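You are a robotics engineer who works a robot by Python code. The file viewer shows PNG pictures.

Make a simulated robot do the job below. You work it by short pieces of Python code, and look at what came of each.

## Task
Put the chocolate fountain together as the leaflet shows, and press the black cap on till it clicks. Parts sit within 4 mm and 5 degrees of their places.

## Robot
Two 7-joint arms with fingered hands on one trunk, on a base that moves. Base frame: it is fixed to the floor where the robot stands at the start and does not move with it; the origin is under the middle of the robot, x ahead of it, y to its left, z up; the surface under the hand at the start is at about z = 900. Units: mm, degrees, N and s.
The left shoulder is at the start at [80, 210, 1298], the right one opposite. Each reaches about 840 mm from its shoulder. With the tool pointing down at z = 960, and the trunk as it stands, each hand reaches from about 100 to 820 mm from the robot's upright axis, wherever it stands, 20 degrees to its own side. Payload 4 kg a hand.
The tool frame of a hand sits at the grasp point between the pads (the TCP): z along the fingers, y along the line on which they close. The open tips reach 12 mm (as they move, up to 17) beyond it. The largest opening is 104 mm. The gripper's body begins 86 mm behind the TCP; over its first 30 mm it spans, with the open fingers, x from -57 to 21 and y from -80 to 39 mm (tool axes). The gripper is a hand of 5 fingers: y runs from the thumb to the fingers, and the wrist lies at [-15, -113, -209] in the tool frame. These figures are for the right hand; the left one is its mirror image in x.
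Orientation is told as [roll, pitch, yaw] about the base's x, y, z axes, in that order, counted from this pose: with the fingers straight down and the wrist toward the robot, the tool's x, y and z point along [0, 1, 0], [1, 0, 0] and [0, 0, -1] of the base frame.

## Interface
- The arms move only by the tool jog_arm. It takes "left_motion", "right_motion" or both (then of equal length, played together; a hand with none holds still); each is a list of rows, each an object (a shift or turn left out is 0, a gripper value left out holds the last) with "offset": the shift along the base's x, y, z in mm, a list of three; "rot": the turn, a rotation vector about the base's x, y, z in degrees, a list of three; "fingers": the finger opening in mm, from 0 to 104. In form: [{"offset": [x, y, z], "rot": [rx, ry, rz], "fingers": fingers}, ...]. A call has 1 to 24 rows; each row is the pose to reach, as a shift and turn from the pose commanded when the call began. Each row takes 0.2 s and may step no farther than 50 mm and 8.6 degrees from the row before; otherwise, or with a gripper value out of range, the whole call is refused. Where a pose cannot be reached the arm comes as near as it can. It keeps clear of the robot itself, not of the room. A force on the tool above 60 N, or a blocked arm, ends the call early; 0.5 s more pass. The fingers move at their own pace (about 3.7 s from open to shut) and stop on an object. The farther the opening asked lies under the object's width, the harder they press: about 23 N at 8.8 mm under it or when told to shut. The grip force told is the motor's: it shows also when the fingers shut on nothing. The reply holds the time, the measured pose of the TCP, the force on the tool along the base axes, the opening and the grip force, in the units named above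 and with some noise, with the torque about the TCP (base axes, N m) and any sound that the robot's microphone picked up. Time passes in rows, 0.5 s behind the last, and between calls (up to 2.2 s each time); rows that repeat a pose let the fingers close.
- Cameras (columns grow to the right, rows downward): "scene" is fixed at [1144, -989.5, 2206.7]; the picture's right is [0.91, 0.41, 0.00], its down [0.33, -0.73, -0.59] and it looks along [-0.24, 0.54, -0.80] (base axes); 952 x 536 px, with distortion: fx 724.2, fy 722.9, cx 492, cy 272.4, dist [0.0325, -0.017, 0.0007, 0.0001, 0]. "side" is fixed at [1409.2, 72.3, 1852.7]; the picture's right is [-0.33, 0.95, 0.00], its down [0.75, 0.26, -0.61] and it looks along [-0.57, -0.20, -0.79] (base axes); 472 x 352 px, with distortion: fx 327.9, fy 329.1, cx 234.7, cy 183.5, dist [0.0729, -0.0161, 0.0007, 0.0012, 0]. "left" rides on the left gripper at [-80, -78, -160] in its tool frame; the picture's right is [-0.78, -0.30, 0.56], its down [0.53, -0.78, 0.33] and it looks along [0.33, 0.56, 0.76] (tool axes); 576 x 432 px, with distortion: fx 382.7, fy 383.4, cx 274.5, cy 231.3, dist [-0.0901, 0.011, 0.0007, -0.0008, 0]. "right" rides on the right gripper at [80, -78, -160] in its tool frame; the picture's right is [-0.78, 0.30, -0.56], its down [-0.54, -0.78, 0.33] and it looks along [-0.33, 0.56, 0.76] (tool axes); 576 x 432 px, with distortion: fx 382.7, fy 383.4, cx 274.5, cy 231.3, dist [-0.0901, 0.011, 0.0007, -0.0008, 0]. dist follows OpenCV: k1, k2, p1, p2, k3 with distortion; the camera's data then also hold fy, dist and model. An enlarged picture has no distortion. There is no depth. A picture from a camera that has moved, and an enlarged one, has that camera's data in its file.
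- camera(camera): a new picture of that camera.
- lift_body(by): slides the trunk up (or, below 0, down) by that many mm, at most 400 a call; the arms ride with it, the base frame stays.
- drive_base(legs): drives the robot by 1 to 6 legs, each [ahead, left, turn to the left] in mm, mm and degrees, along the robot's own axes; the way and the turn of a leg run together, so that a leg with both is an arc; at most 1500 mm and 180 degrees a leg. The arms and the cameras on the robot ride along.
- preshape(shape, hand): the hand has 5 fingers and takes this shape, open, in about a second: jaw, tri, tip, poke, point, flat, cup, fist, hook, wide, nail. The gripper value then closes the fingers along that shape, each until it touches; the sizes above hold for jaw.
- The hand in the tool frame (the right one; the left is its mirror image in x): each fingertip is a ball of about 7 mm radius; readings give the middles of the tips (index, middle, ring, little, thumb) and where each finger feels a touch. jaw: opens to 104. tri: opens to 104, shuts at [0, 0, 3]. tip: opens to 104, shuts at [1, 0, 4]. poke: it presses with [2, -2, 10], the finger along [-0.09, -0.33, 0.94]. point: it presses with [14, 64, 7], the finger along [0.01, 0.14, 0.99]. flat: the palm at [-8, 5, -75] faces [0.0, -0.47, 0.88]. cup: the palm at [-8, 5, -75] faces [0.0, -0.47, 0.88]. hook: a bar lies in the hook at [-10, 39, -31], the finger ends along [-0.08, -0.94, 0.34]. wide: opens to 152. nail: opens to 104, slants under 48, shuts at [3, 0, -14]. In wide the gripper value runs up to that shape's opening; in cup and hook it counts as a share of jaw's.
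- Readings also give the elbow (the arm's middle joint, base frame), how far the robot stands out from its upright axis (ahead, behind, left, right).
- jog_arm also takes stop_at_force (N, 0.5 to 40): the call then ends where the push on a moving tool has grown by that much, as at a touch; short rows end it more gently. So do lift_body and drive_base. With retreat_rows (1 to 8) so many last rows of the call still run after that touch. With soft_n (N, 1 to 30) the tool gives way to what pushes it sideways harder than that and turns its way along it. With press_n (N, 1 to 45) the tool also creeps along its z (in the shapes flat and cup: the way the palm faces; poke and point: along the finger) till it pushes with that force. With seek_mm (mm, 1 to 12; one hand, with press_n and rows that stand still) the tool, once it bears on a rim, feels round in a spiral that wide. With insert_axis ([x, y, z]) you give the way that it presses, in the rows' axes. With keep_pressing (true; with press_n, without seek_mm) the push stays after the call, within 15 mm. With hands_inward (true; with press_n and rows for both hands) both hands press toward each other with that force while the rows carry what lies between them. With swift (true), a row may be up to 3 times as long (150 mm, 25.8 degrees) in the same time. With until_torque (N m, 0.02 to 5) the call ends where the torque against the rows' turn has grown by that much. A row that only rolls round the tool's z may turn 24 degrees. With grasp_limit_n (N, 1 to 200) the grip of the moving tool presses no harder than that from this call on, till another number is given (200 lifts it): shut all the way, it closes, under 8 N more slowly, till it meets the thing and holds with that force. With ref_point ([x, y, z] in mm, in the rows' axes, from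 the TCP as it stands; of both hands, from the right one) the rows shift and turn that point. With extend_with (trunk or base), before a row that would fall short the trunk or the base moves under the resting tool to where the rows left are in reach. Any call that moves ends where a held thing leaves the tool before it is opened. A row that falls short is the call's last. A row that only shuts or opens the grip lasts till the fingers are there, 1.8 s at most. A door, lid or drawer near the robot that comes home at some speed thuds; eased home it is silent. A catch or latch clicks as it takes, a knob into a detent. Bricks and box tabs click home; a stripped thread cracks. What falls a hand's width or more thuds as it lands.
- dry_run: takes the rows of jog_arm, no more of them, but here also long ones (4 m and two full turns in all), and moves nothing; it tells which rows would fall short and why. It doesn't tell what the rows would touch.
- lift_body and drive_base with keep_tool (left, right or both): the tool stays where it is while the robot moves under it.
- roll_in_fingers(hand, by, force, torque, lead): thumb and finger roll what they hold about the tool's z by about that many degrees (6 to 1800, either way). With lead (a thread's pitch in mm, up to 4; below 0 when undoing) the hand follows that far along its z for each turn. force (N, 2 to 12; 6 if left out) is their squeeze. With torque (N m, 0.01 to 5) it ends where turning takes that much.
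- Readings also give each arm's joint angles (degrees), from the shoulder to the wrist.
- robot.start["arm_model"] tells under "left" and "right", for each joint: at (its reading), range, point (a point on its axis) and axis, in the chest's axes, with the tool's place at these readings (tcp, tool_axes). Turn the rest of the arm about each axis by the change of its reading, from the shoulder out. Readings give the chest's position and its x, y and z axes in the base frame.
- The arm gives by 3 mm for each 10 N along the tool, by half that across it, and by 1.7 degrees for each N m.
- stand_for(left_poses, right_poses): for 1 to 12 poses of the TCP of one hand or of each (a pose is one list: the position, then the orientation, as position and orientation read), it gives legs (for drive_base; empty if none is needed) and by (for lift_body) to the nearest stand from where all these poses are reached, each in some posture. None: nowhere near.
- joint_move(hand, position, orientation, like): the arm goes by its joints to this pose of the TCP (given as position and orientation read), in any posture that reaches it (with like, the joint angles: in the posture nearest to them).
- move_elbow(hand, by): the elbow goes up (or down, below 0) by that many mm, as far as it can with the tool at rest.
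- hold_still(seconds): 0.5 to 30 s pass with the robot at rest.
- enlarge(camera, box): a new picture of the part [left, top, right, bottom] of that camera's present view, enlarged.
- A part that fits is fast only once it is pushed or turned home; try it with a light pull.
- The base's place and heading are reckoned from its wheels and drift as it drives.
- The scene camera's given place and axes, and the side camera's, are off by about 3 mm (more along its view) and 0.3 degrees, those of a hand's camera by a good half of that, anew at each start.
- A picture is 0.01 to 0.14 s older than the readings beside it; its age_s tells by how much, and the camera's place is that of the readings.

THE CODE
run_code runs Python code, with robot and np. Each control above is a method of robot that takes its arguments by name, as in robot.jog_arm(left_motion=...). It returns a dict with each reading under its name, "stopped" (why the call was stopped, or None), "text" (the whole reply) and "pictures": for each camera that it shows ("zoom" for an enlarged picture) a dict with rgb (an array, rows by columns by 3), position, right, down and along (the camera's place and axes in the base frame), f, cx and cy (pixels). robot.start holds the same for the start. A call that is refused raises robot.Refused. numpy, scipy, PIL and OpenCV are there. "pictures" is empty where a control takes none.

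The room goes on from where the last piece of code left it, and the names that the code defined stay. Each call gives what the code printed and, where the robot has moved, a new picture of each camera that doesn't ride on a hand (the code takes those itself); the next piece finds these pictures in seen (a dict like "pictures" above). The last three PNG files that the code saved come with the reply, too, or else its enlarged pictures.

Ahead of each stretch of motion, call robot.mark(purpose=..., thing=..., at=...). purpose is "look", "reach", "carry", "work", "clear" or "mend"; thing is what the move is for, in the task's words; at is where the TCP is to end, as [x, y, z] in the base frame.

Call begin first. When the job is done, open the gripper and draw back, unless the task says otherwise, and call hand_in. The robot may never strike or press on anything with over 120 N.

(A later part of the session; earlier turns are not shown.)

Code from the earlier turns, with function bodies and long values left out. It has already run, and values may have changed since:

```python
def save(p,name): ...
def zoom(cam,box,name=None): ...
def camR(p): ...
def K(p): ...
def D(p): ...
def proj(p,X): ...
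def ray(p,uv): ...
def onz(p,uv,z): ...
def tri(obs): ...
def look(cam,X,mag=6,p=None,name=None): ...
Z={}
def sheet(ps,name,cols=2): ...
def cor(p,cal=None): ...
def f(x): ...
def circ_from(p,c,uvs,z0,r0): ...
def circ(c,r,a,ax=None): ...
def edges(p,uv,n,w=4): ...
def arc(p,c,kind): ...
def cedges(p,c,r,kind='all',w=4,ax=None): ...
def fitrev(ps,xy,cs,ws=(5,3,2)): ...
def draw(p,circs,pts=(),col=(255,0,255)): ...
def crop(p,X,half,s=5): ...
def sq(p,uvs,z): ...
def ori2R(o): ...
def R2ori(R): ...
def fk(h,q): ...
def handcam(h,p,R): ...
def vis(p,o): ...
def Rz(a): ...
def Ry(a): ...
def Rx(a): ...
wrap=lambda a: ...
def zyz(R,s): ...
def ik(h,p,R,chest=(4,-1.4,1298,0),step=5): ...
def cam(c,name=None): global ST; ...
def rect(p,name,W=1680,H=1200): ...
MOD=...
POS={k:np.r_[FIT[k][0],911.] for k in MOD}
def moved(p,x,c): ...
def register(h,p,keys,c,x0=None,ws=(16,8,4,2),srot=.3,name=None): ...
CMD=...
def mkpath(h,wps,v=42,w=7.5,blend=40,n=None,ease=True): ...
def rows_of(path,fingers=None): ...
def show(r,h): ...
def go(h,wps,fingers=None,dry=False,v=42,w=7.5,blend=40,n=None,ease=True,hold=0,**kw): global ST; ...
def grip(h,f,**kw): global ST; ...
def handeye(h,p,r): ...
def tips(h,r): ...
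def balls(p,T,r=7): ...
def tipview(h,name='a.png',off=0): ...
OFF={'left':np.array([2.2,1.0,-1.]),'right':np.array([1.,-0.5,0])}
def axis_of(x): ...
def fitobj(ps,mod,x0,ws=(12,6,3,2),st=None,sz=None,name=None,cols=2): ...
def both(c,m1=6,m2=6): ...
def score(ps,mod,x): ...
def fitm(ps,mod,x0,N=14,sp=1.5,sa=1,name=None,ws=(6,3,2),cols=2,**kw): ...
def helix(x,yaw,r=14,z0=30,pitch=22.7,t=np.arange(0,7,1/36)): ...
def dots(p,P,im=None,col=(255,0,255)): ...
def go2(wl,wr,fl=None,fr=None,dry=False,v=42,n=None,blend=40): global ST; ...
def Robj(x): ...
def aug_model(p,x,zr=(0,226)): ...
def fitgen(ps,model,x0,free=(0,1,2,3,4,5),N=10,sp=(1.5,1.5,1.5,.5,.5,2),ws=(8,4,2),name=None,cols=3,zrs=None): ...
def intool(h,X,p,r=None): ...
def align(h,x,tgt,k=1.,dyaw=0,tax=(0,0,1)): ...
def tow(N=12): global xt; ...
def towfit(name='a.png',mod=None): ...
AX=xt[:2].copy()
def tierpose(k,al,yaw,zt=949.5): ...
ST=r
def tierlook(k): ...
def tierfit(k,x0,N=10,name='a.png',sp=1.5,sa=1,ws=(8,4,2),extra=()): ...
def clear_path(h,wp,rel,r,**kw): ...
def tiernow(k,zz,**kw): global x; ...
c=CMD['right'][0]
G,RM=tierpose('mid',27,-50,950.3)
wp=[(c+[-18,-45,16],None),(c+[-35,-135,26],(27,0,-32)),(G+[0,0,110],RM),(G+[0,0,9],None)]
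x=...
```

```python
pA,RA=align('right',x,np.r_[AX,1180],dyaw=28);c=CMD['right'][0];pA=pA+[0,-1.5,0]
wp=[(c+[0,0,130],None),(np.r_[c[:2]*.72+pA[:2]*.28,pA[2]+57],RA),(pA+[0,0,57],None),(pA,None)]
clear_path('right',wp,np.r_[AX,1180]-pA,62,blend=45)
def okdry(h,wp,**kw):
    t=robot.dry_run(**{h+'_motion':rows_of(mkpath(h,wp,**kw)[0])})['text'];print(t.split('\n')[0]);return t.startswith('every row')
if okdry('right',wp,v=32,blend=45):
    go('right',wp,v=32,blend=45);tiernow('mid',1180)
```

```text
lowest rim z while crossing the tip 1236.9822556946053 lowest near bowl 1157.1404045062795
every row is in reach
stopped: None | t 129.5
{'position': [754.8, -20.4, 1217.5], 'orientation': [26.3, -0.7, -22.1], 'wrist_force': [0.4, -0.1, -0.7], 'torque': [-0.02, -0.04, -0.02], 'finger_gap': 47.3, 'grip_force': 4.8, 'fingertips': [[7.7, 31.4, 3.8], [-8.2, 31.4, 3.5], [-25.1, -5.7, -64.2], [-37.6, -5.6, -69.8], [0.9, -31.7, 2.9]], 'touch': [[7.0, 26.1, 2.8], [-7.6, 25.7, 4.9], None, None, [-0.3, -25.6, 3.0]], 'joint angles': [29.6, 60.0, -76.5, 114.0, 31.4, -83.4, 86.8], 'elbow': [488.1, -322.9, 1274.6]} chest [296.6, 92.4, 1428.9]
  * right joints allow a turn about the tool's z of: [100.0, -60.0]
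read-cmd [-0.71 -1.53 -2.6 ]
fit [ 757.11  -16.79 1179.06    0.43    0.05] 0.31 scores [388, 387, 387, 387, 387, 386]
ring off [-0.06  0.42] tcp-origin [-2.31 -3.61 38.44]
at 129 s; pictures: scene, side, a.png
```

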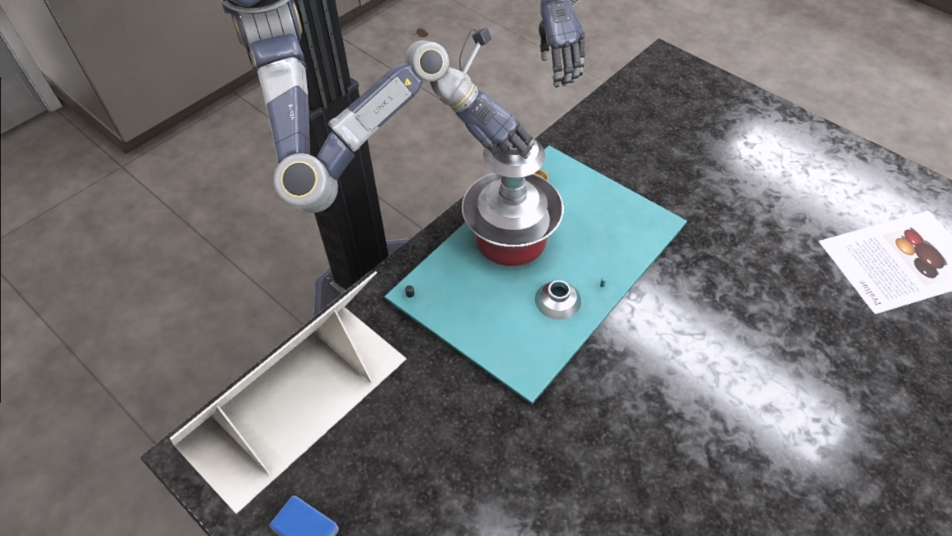

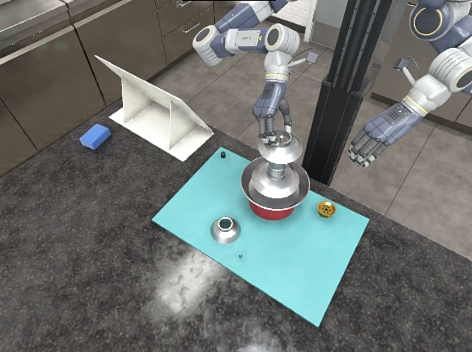

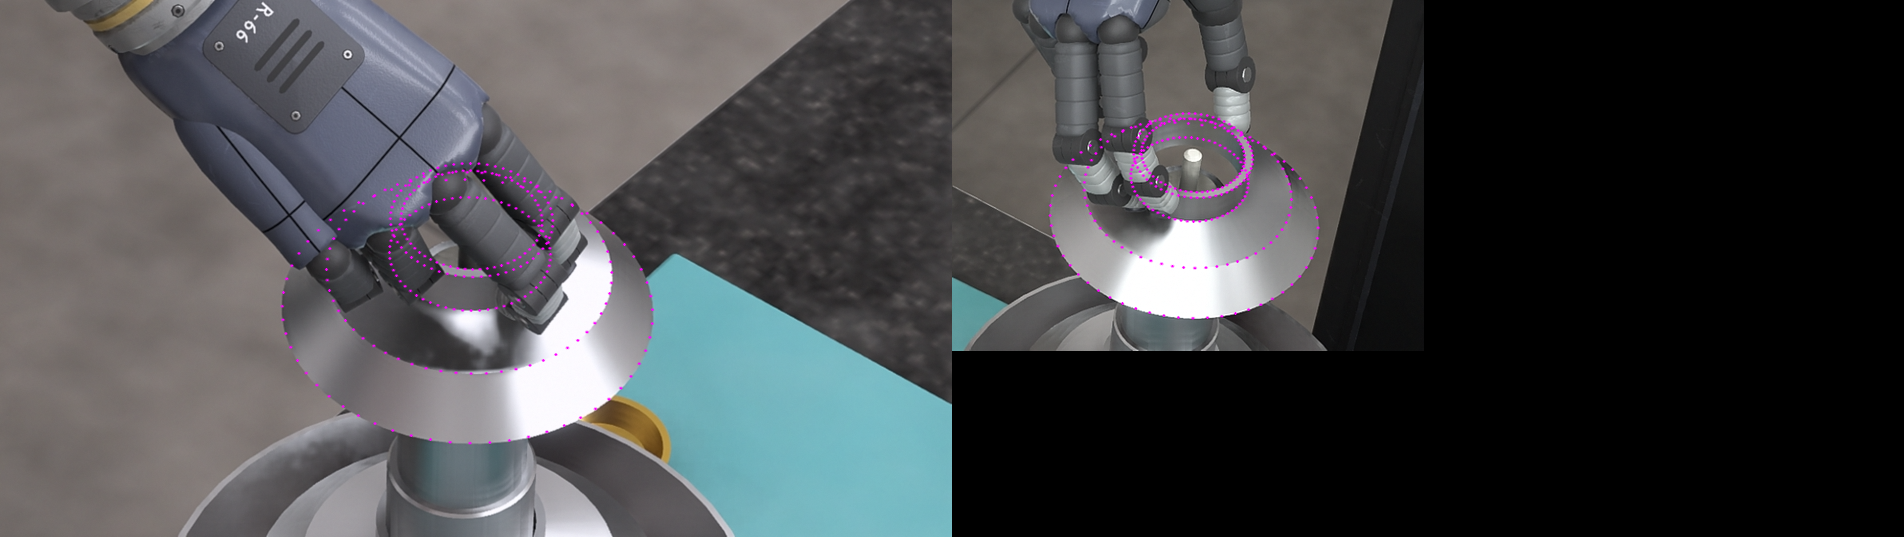

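```python
pA,RA=align('right',x,np.r_[AX,1135],k=.5)
r=go('right',[(pA,RA)],v=10,stop_at_force=2.5)
tiernow('mid',ST['right_position'][2]-38.5)
if not r['stopped'] and np.linalg.norm(x[:2]-AX)<3 and abs(x[3:]).max()<2.5:
    pA,RA=align('right',x,np.r_[AX,1132.5],k=.6)
    go('right',[(pA,RA),(pA-[0,0,49.2],None)],v=4.5,blend=1,stop_at_force=3)
    tiernow('mid',ST['right_position'][2]-38.5)
```

```text
stopped: None | t 131.8
{'position': [755.1, -21.1, 1174.8], 'orientation': [26.3, -0.7, -22.1], 'wrist_force': [0.2, 0.0, -1.2], 'torque': [0.0, -0.03, 0.0], 'finger_gap': 47.6, 'grip_force': 5.3, 'fingertips': [[7.7, 31.4, 3.8], [-8.2, 31.4, 3.5], [-25.1, -5.7, -64.2], [-37.6, -5.6, -69.8], [0.9, -31.7, 2.9]], 'touch': [[6.6, 25.5, 2.8], [-7.0, 24.8, 3.0], None, None, [-1.3, -26.4, 3.3]], 'joint angles': [32.7, 54.5, -83.2, 112.0, 24.8, -77.3, 86.6], 'elbow': [467.0, -322.9, 1250.0]} chest [296.8, 92.5, 1429.4]
  * right joints allow a turn about the tool's z of: [100.0, -50.0]
read-cmd [-0.48 -1.81 -1.23]
fit [ 758.66  -16.38 1135.35    0.27   -0.38] 0.3 scores [358, 357, 356, 356, 356, 355]
ring off [1.44 0.68] tcp-origin [-3.56 -4.72 39.45]
stopped: None | t 134.7
{'position': [755.8, -22.1, 1122.8], 'orientation': [25.9, -0.9, -22.0], 'wrist_force': [-0.4, -0.2, 0.3], 'torque': [-0.02, -0.01, -0.01], 'finger_gap': 47.8, 'grip_force': 5.2, 'fingertips': [[7.7, 31.4, 3.8], [-8.2, 31.4, 3.5], [-25.1, -5.7, -64.2], [-37.6, -5.6, -69.8], [0.4, -32.3, 3.3]], 'touch': [[6.8, 26.3, 2.8], [-8.9, 26.3, 5.9], None, None, [-1.6, -26.0, 1.3]], 'joint angles': [36.6, 48.7, -90.8, 108.7, 17.4, -70.2, 86.6], 'elbow': [444.0, -319.1, 1229.8]} chest [296.7, 92.7, 1428.7]
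  * right joints allow a turn about the tool's z of: [110.0, -250.0]
read-cmd [ 1.68 -2.15 -1.19]
fit [ 757.18  -18.33 1083.81    0.23    0.43] 0.31 scores [320, 320, 320, 319, 318, 317]
ring off [-0.06 -0.99] tcp-origin [-1.38 -3.77 38.99]
at 135 s; pictures: scene, side, a.png
```

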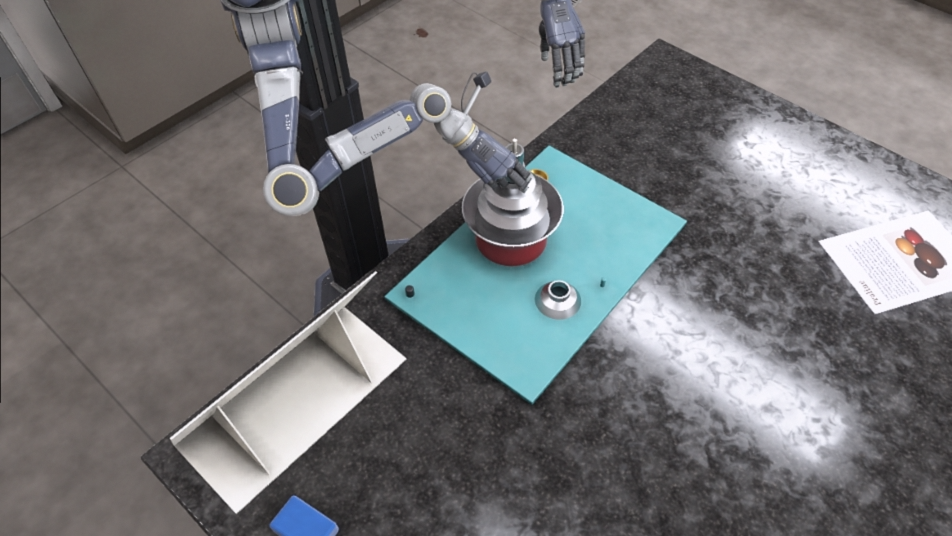

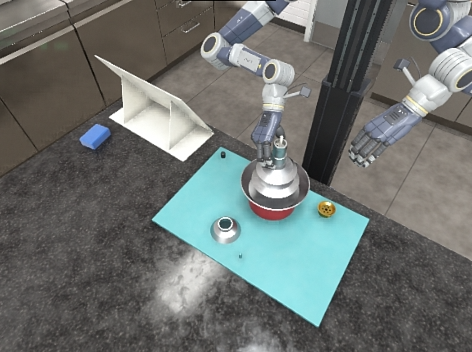

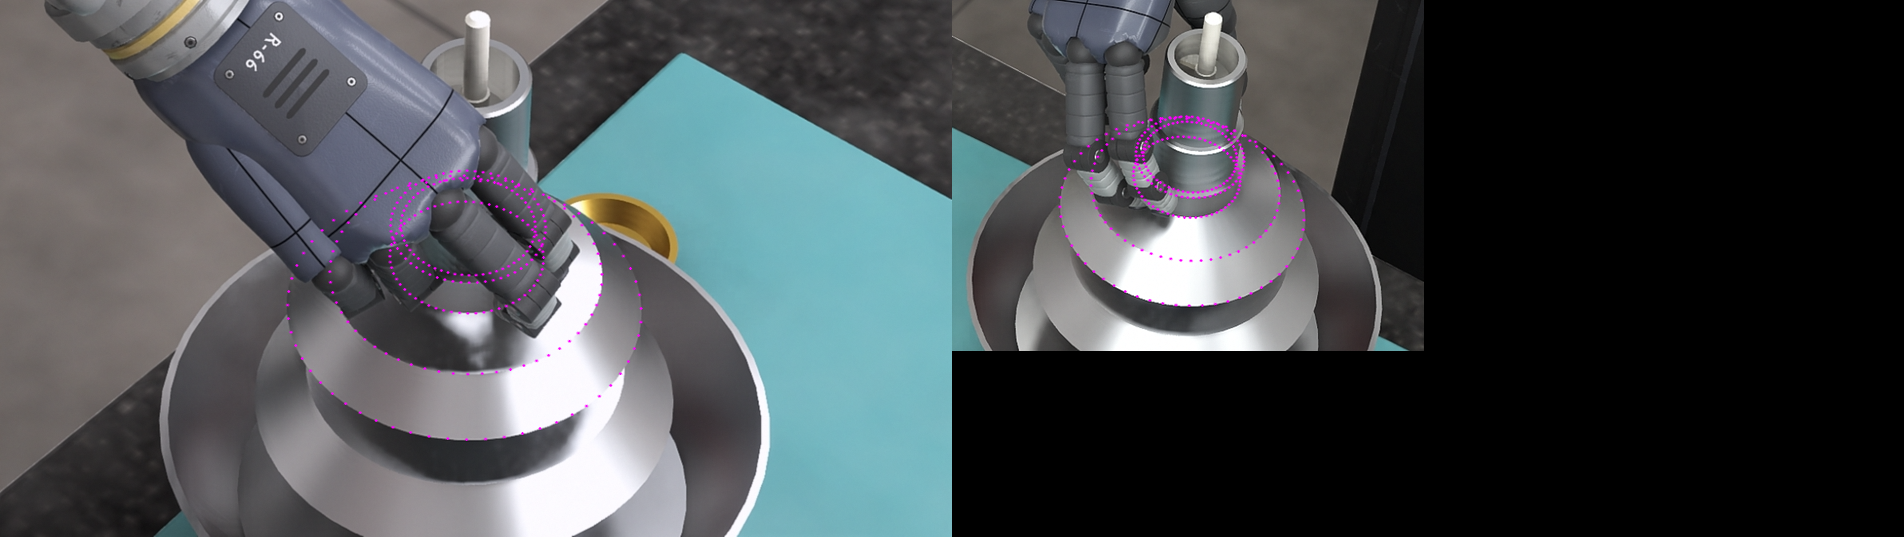

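```python
c=CMD['right'][0];G,RS=tierpose('small',22,-5,949.8)
wp=[(c+[-18,-48,18],None),(c+[-10,-120,24],None),((880,-165,1110),RS),(G+[0,0,85],None),(G+[0,0,9],None)]
if okdry('right',wp+[(G,None)],v=32,blend=35):
    robot.mark(purpose='clear',thing='middle tier',at=(c+[-10,-120,24]).tolist())
    grip('right',68)
    robot.mark(purpose='reach',thing='small tier',at=G.tolist())
    go('right',wp,v=32,blend=35)
    t=tierlook('small');print(G,tips('right',ST)+OFF['right']-POS['small'])
    tiernow('mid',1084,name='b.png')
    tipview('right',off=OFF['right'])
```

```text
every row is in reach
stopped: None | t 136.2
{'position': [755.6, -22.1, 1122.9], 'orientation': [25.9, -0.9, -22.0], 'wrist_force': [0.7, -0.1, -0.1], 'mean force': [0.15, -0.04, 0.12], 'torque': [0.03, 0.02, 0.01], 'finger_gap': 66.2, 'grip_force': 0.1, 'fingertips': [[9.4, 40.3, 3.8], [-8.3, 39.6, 4.6], [-25.4, -6.4, -58.4], [-36.9, -7.5, -63.0], [-0.4, -41.9, 3.6]], 'joint angles': [36.6, 48.7, -90.8, 108.7, 17.4, -70.2, 86.6], 'elbow': [444.0, -319.1, 1229.8]} chest [296.5, 92.6, 1428.7]
  * right joints allow a turn about the tool's z of: [110.0, -250.0]
stopped: None | t 140.5
{'position': [915.3, -132.4, 958.1], 'orientation': [21.9, 0.0, -5.1], 'wrist_force': [0.2, 0.2, 0.4], 'torque': [-0.02, -0.01, 0.0], 'finger_gap': 66.6, 'grip_force': 0.0, 'fingertips': [[9.4, 40.3, 3.8], [-8.3, 39.6, 4.6], [-25.7, -7.6, -55.1], [-36.3, -8.2, -61.7], [-0.4, -41.9, 3.6]], 'joint angles': [16.9, 54.9, -81.1, 37.4, 79.4, -27.0, 7.8], 'elbow': [515.0, -272.2, 1254.2]} chest [299.2, 93.5, 1427.0]
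  * right joints allow a turn about the tool's z of: [0.0, 0.0]
read-cmd [ 0.58 -1.01 -0.7 ]
[ 2.07  0.35 -0.29 -0.07 -0.04 -0.  ] 0.07433037057105481 [  78.82  -77.88 -160.59]
tcp world by hand cam [ 917.37 -133.37  957.92] minus reading [ 2.07 -0.97 -0.18]
[ 914.72 -131.39  949.8 ] [[ 41.11   4.2   47.08]
 [ 38.98 -11.8   39.74]
 [-11.45 -45.86  88.64]
 [-13.14 -58.06  90.81]
 [-41.58   2.38  43.61]]
fit [ 757.07  -18.18 1083.5    -0.14    0.17] 0.23 scores [513, 513, 512, 512, 512, 512]
ring off [-0.3  -0.93] tcp-origin [ 158.23 -114.22 -125.4 ]
at 140 s; pictures: scene, side, b.png, a.png, h_a.png
```

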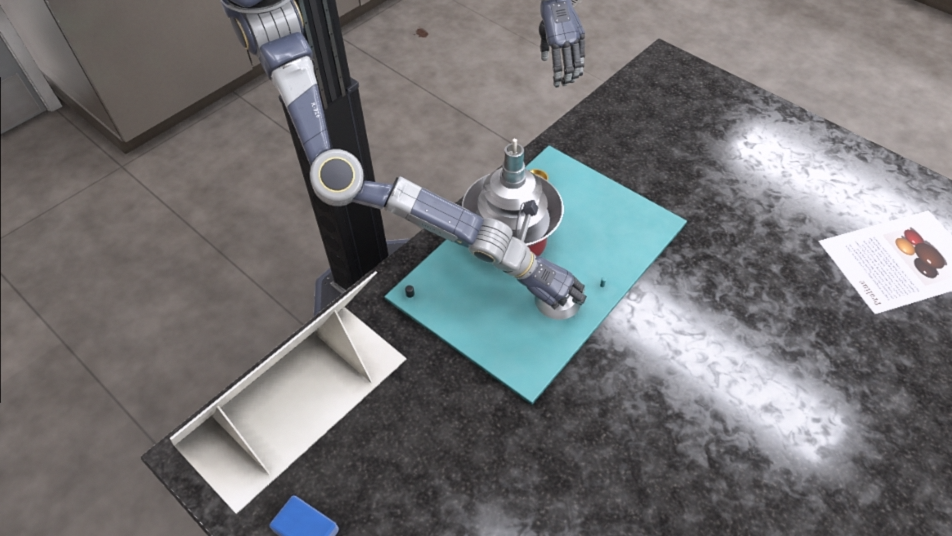

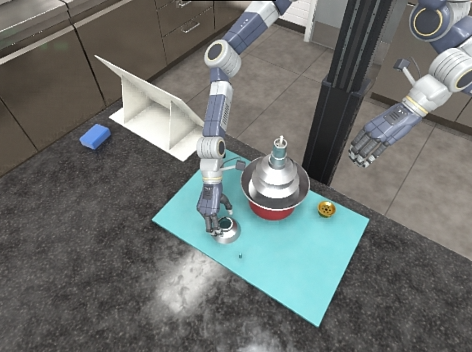

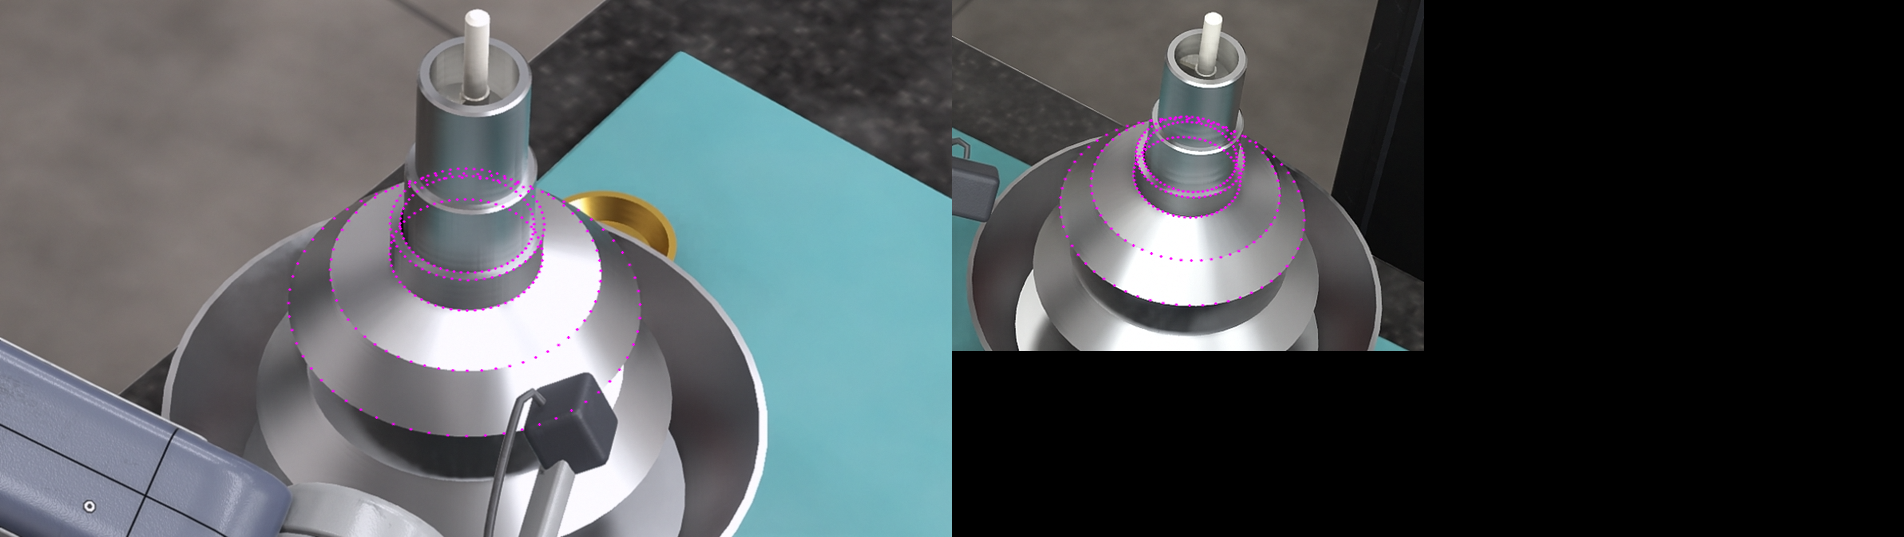

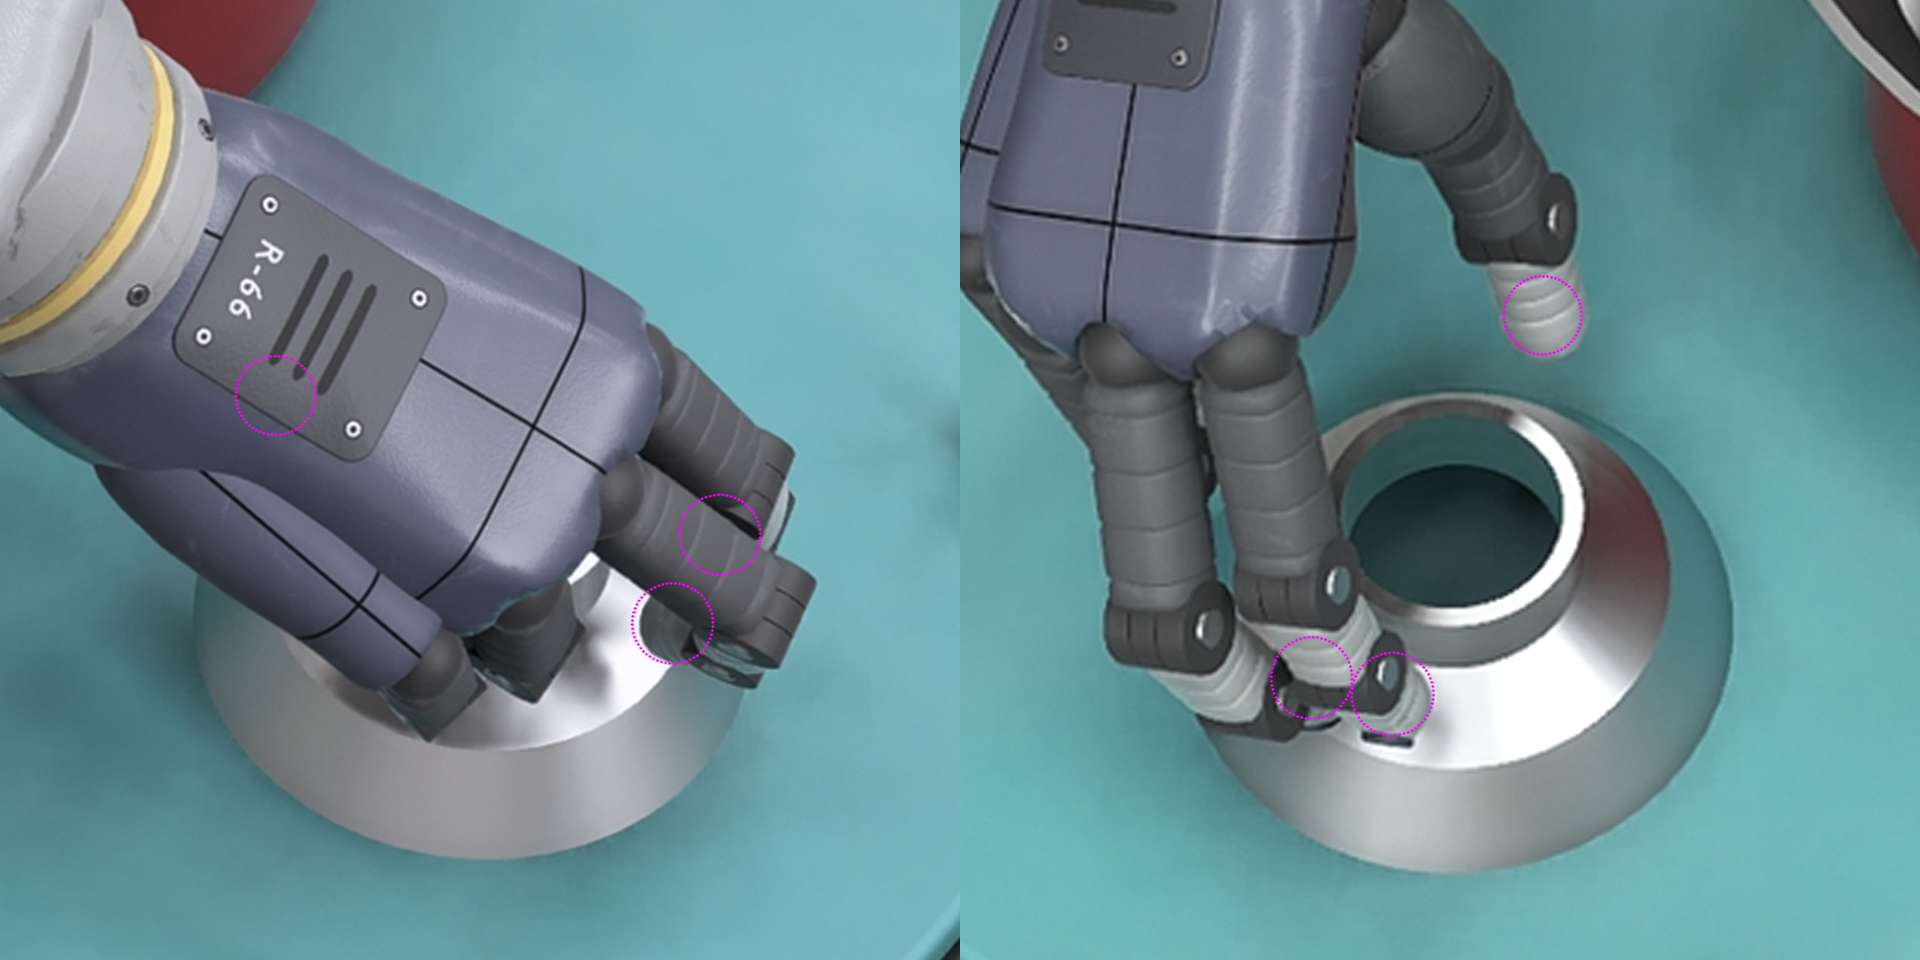

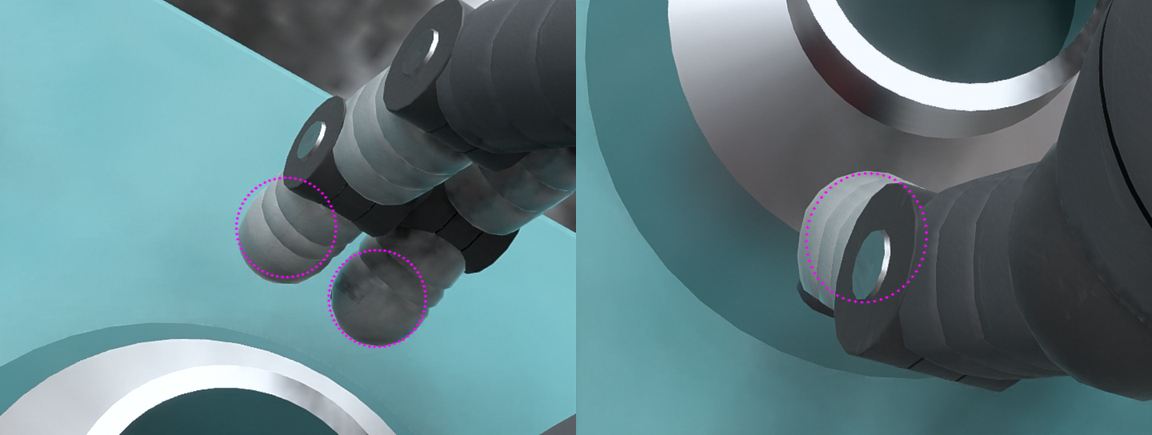

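```python
xt=fitm(both((*AX,1180)),MOD['tower'][:3],np.r_[AX,993.2],N=6,st=.05,sa=0);AX=(xt[:3]+axis_of(xt)*190)[:2];print('AX',AX)
go('right',[(CMD['right'][0]+[-.2,1.0,-8.4],None)],n=2,fingers=60)
grip('right',33,grasp_limit_n=5)
if ST['right_touch'][0] is not None and ST['right_touch'][4] is not None:
    robot.mark(purpose='carry',thing='small tier',at=[*AX,1169])
    go('right',[(CMD['right'][0]+[0,0,22],None)],v=11)
x=tierfit('small',POS['small']+[0,0,21],N=20,sp=2,sa=2,ws=(14,7,4,2))
print('axis in tool',ori2R(ST['right_orientation']).T@axis_of(x))
```

```text
fit [757.37 -17.36 993.24   0.    -0.  ] 0.22 scores [362, 362, 362, 362, 361, 353]
AX [757.38 -17.38]
stopped: None | t 141.3
{'position': [915.6, -131.1, 950.5], 'orientation': [21.9, 0.0, -5.1], 'wrist_force': [0.2, 0.3, 0.4], 'torque': [-0.01, -0.02, 0.01], 'finger_gap': 58.4, 'grip_force': 0.1, 'fingertips': [[7.4, 38.1, 4.2], [-9.3, 36.0, 3.6], [-25.0, -6.8, -55.9], [-35.4, -7.4, -61.7], [0.4, -36.0, 2.2]], 'joint angles': [15.9, 54.2, -80.1, 35.5, 80.7, -26.4, 5.5], 'elbow': [514.9, -269.8, 1251.4]} chest [299.2, 93.5, 1427.0]
  * right joints allow a turn about the tool's z of: [0.0, 0.0]
read-cmd [ 1.08 -0.71  0.1 ]
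stopped: None | t 142.4
{'position': [915.6, -131.4, 950.6], 'orientation': [21.9, -0.1, -5.2], 'wrist_force': [0.5, 0.4, 0.5], 'mean force': [0.04, 0.05, -0.13], 'torque': [-0.05, -0.03, 0.02], 'finger_gap': 41.7, 'grip_force': 4.9, 'fingertips': [[9.3, 28.1, 3.3], [-8.4, 28.1, 3.8], [-25.6, -6.6, -59.5], [-35.5, -8.3, -65.4], [-0.2, -27.4, 4.0]], 'touch': [[6.7, 23.0, 2.6], [-10.1, 24.0, 6.7], None, None, [0.2, -21.1, 2.5]], 'joint angles': [15.9, 54.2, -80.2, 35.6, 80.6, -26.4, 5.6], 'elbow': [514.9, -269.8, 1251.4]} chest [299.1, 93.4, 1427.0]
  * right joints allow a turn about the tool's z of: [0.0, 0.0]
stopped: None | t 143.6
{'position': [915.6, -132.2, 973.0], 'orientation': [21.9, 0.0, -5.1], 'wrist_force': [0.2, -0.4, 0.2], 'torque': [-0.03, -0.01, 0.03], 'finger_gap': 39.7, 'grip_force': 5.1, 'fingertips': [[9.3, 28.1, 3.3], [-8.4, 28.1, 3.8], [-25.5, -6.1, -63.3], [-37.1, -5.7, -69.3], [-0.2, -27.4, 4.0]], 'touch': [[7.7, 22.6, 2.9], [-7.5, 22.4, 3.4], None, None, [0.0, -22.1, 2.9]], 'joint angles': [18.7, 55.9, -82.0, 41.1, 76.0, -28.6, 12.4], 'elbow': [512.9, -285.7, 1258.2]} chest [299.4, 93.4, 1427.0]
  * right joints allow a turn about the tool's z of: [0.0, 0.0]
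read-cmd [ 1.08 -1.81  0.6 ]
fit [ 917.56 -129.9   932.83   -0.58    0.63] 0.25 scores [414, 413, 413, 410, 409, 408]
axis in tool [ 0.38 -0.01 -0.92]
at 144 s; pictures: scene, side, a.png
```

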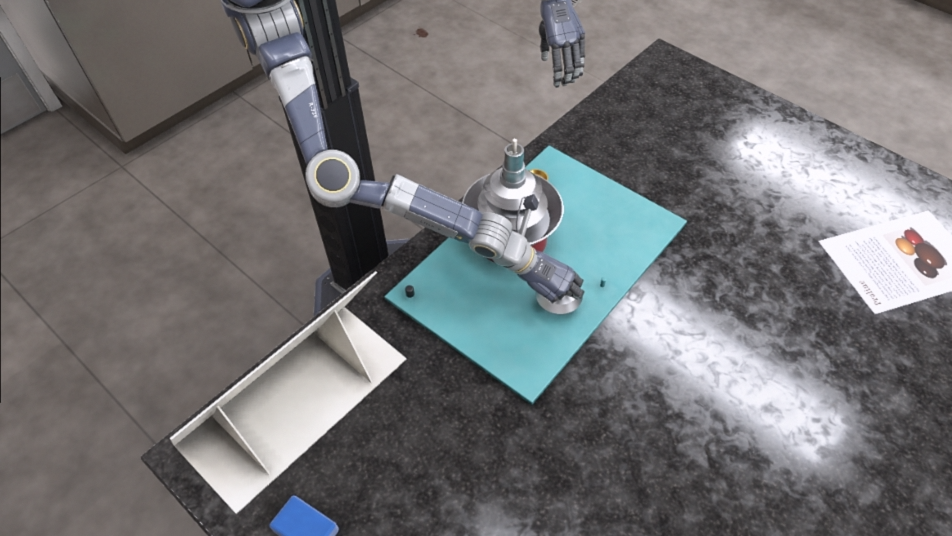

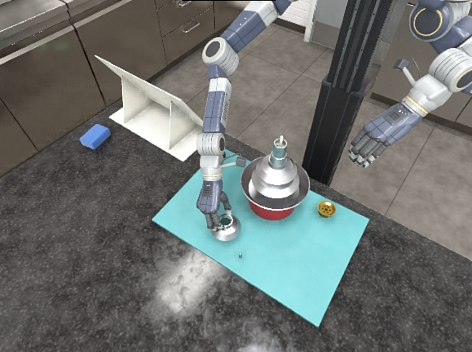

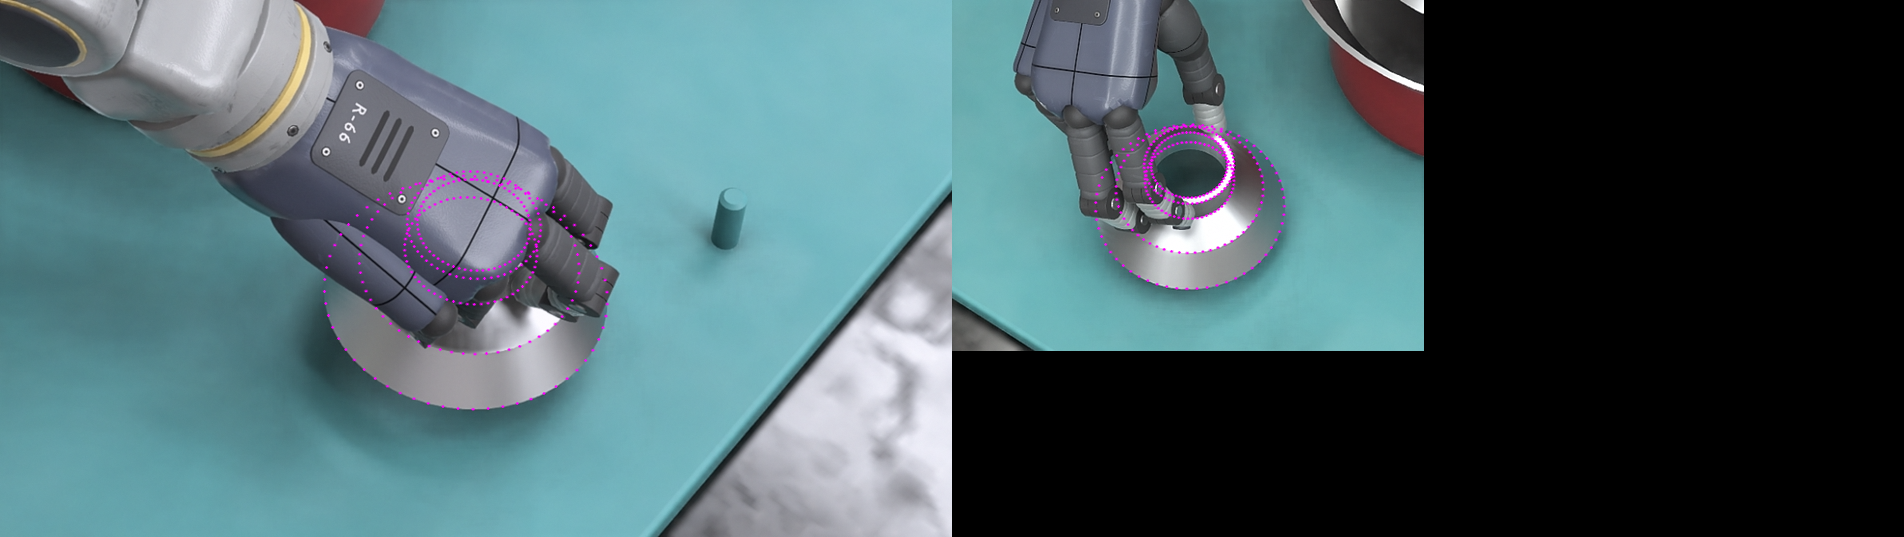

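```python
pA,RA=align('right',x,np.r_[AX,1182],dyaw=-12,k=.7);c=CMD['right'][0]
wp=[(c+[0,0,160],None),(np.r_[c[:2]*.75+pA[:2]*.25,pA[2]+55],RA),(pA+[0,0,55],None),(pA,None)]
clear_path('right',wp,np.r_[AX,1182]-pA,50,blend=45)
if okdry('right',wp,v=32,blend=45):
    go('right',wp,v=32,blend=45);tiernow('small',1182)
```

```text
lowest rim z while crossing the tip 1235.2094883556852 lowest near bowl 1155.3992937175774
every row is in reach
stopped: None | t 147.7
{'position': [755.8, -19.7, 1220.4], 'orientation': [22.4, 0.3, -16.9], 'wrist_force': [-0.3, -0.5, -0.5], 'torque': [0.01, -0.02, 0.01], 'finger_gap': 39.7, 'grip_force': 5.3, 'fingertips': [[9.3, 28.1, 3.3], [-8.4, 28.1, 3.8], [-25.5, -6.1, -63.3], [-37.1, -5.7, -69.3], [-0.2, -27.4, 4.0]], 'touch': [[7.2, 23.9, 3.1], [-8.5, 22.4, 3.9], None, None, [0.1, -22.5, 3.1]], 'joint angles': [31.1, 81.1, -88.1, 111.6, 46.8, -71.5, 94.2], 'elbow': [512.6, -356.3, 1382.3]} chest [298.9, 93.5, 1426.7]
  * right joints allow a turn about the tool's z of: [100.0, -50.0]
read-cmd [ 1.71 -1.67 -1.16]
fit [ 757.59  -16.96 1181.71   -0.09   -0.05] 0.32 scores [398, 398, 397, 397, 396, 396]
ring off [0.17 0.4 ] tcp-origin [-1.79 -2.74 38.69]
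at 148 s; pictures: scene, side, a.png
```

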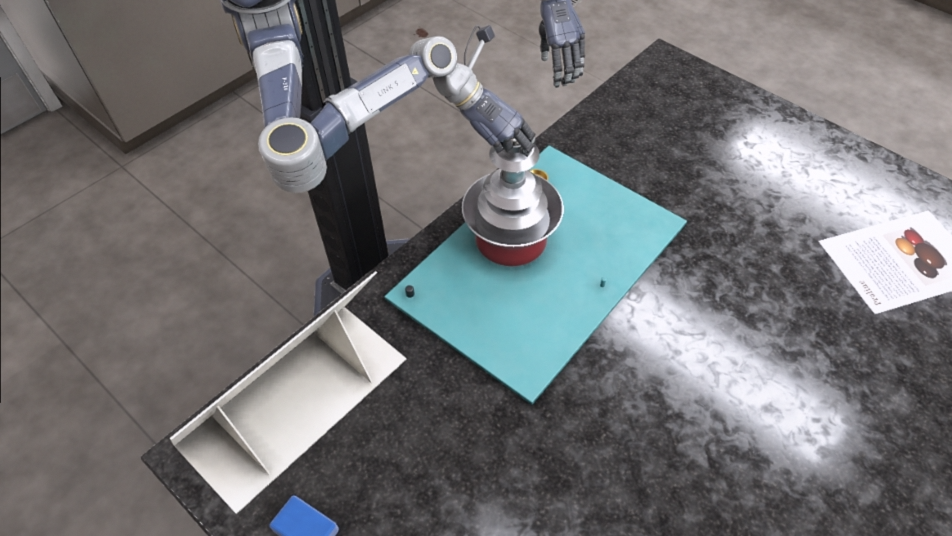

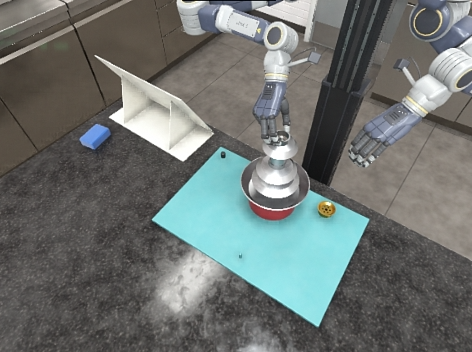

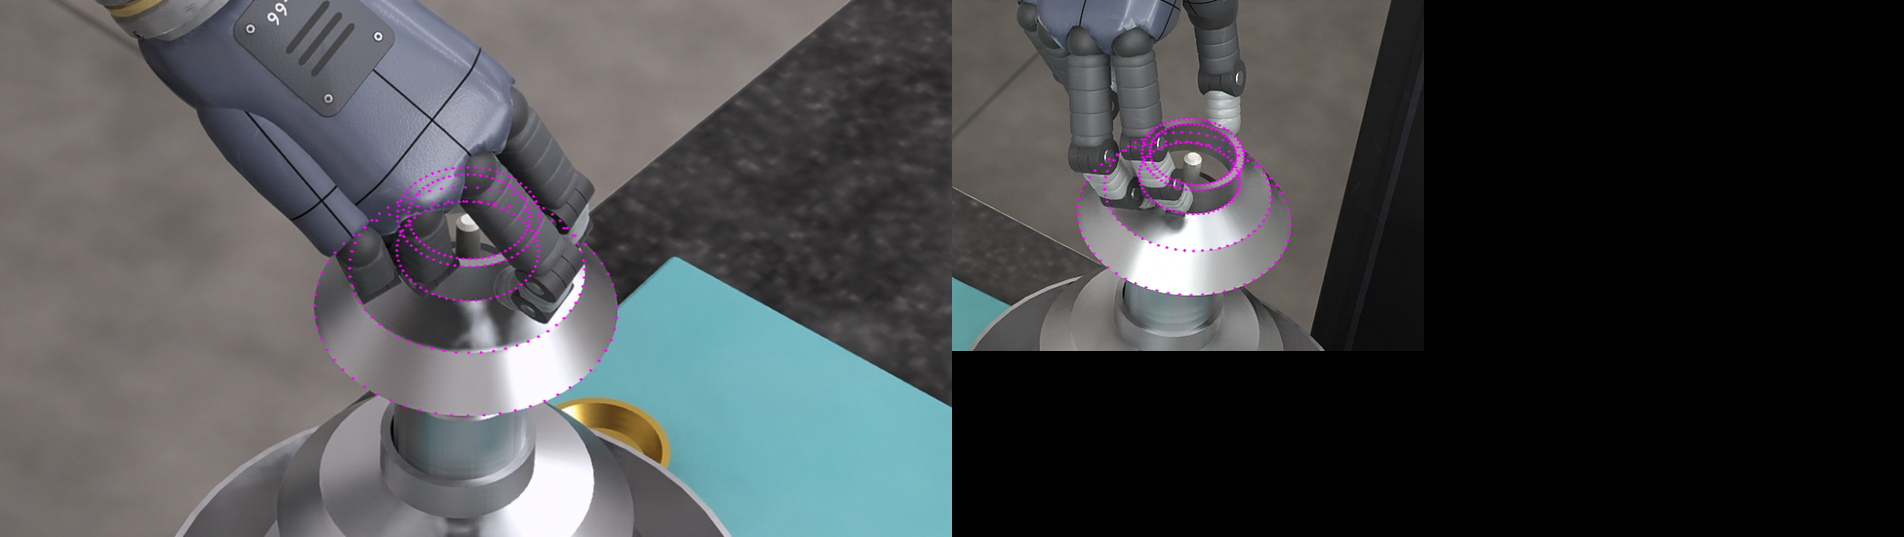

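```python
c=CMD['right'][0]+[-.2,-.4,0]
go('right',[(c-[0,0,4],None),(c-[0,0,52.6],None)],v=4.5,blend=1,stop_at_force=3)
tiernow('small',ST['right_position'][2]-38.7)
# crown hole pattern and profile
q=Z['crown','left']
H6=onz(cor(q),[(1429-1152,164),(1468-1152,174),(1467-1152,219),(1427-1152,251),(1389-1152,240),(1390-1152,197)],927.3)[:,:2]-POS['crown'][:2]
print('holes',np.degrees(np.arctan2(H6[:,1],H6[:,0]))+14.5)
ps=both(POS['crown']+[0,0,12]);q=cam('left');pl5=look('left',POS['crown']+[0,0,12],6,q)
CR=[crop(Z['crown','scene'],POS['crown']+[0,0,12],100,4),crop(Z['cap','scene'],(619,-247.3,922),50,8)]
sheet([draw(CR[0],[(POS['crown']+[0,0,zz],22.8) for zz in(0,16)]),draw(CR[1],[((619,-247.3,911),9.7),((619,-247.3,930.5),9.7),((619,-247.3,933),7)])],'b.png')
```

```text
stopped: None | t 151.2
{'position': [754.1, -19.8, 1168.9], 'orientation': [22.4, 0.3, -16.9], 'wrist_force': [0.2, 1.2, 1.0], 'torque': [0.03, -0.04, -0.02], 'finger_gap': 38.7, 'grip_force': 5.4, 'fingertips': [[8.2, 27.4, 3.5], [-8.4, 28.1, 3.8], [-24.6, -5.0, -64.2], [-37.1, -5.7, -69.3], [-0.2, -27.0, 3.4]], 'touch': [[6.0, 23.8, 3.8], [-8.0, 22.8, 5.7], None, None, [-0.2, -20.9, 2.6]], 'joint angles': [32.2, 74.8, -95.3, 110.3, 37.7, -67.1, 96.1], 'elbow': [500.7, -354.0, 1350.2]} chest [298.9, 93.5, 1426.5]
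  * right joints allow a turn about the tool's z of: [110.0, -50.0]
read-cmd [ 0.21 -1.37 -0.06]
fit [ 756.4   -17.03 1130.15   -0.06   -0.81] 0.37 scores [361, 360, 360, 360, 360, 359]
ring off [-1.    0.06] tcp-origin [-2.3  -2.77 38.75]
holes [ -10.95  -70.13 -131.09  168.87  109.79   50.02]
at 151 s; pictures: scene, side, a.png, b.png
```

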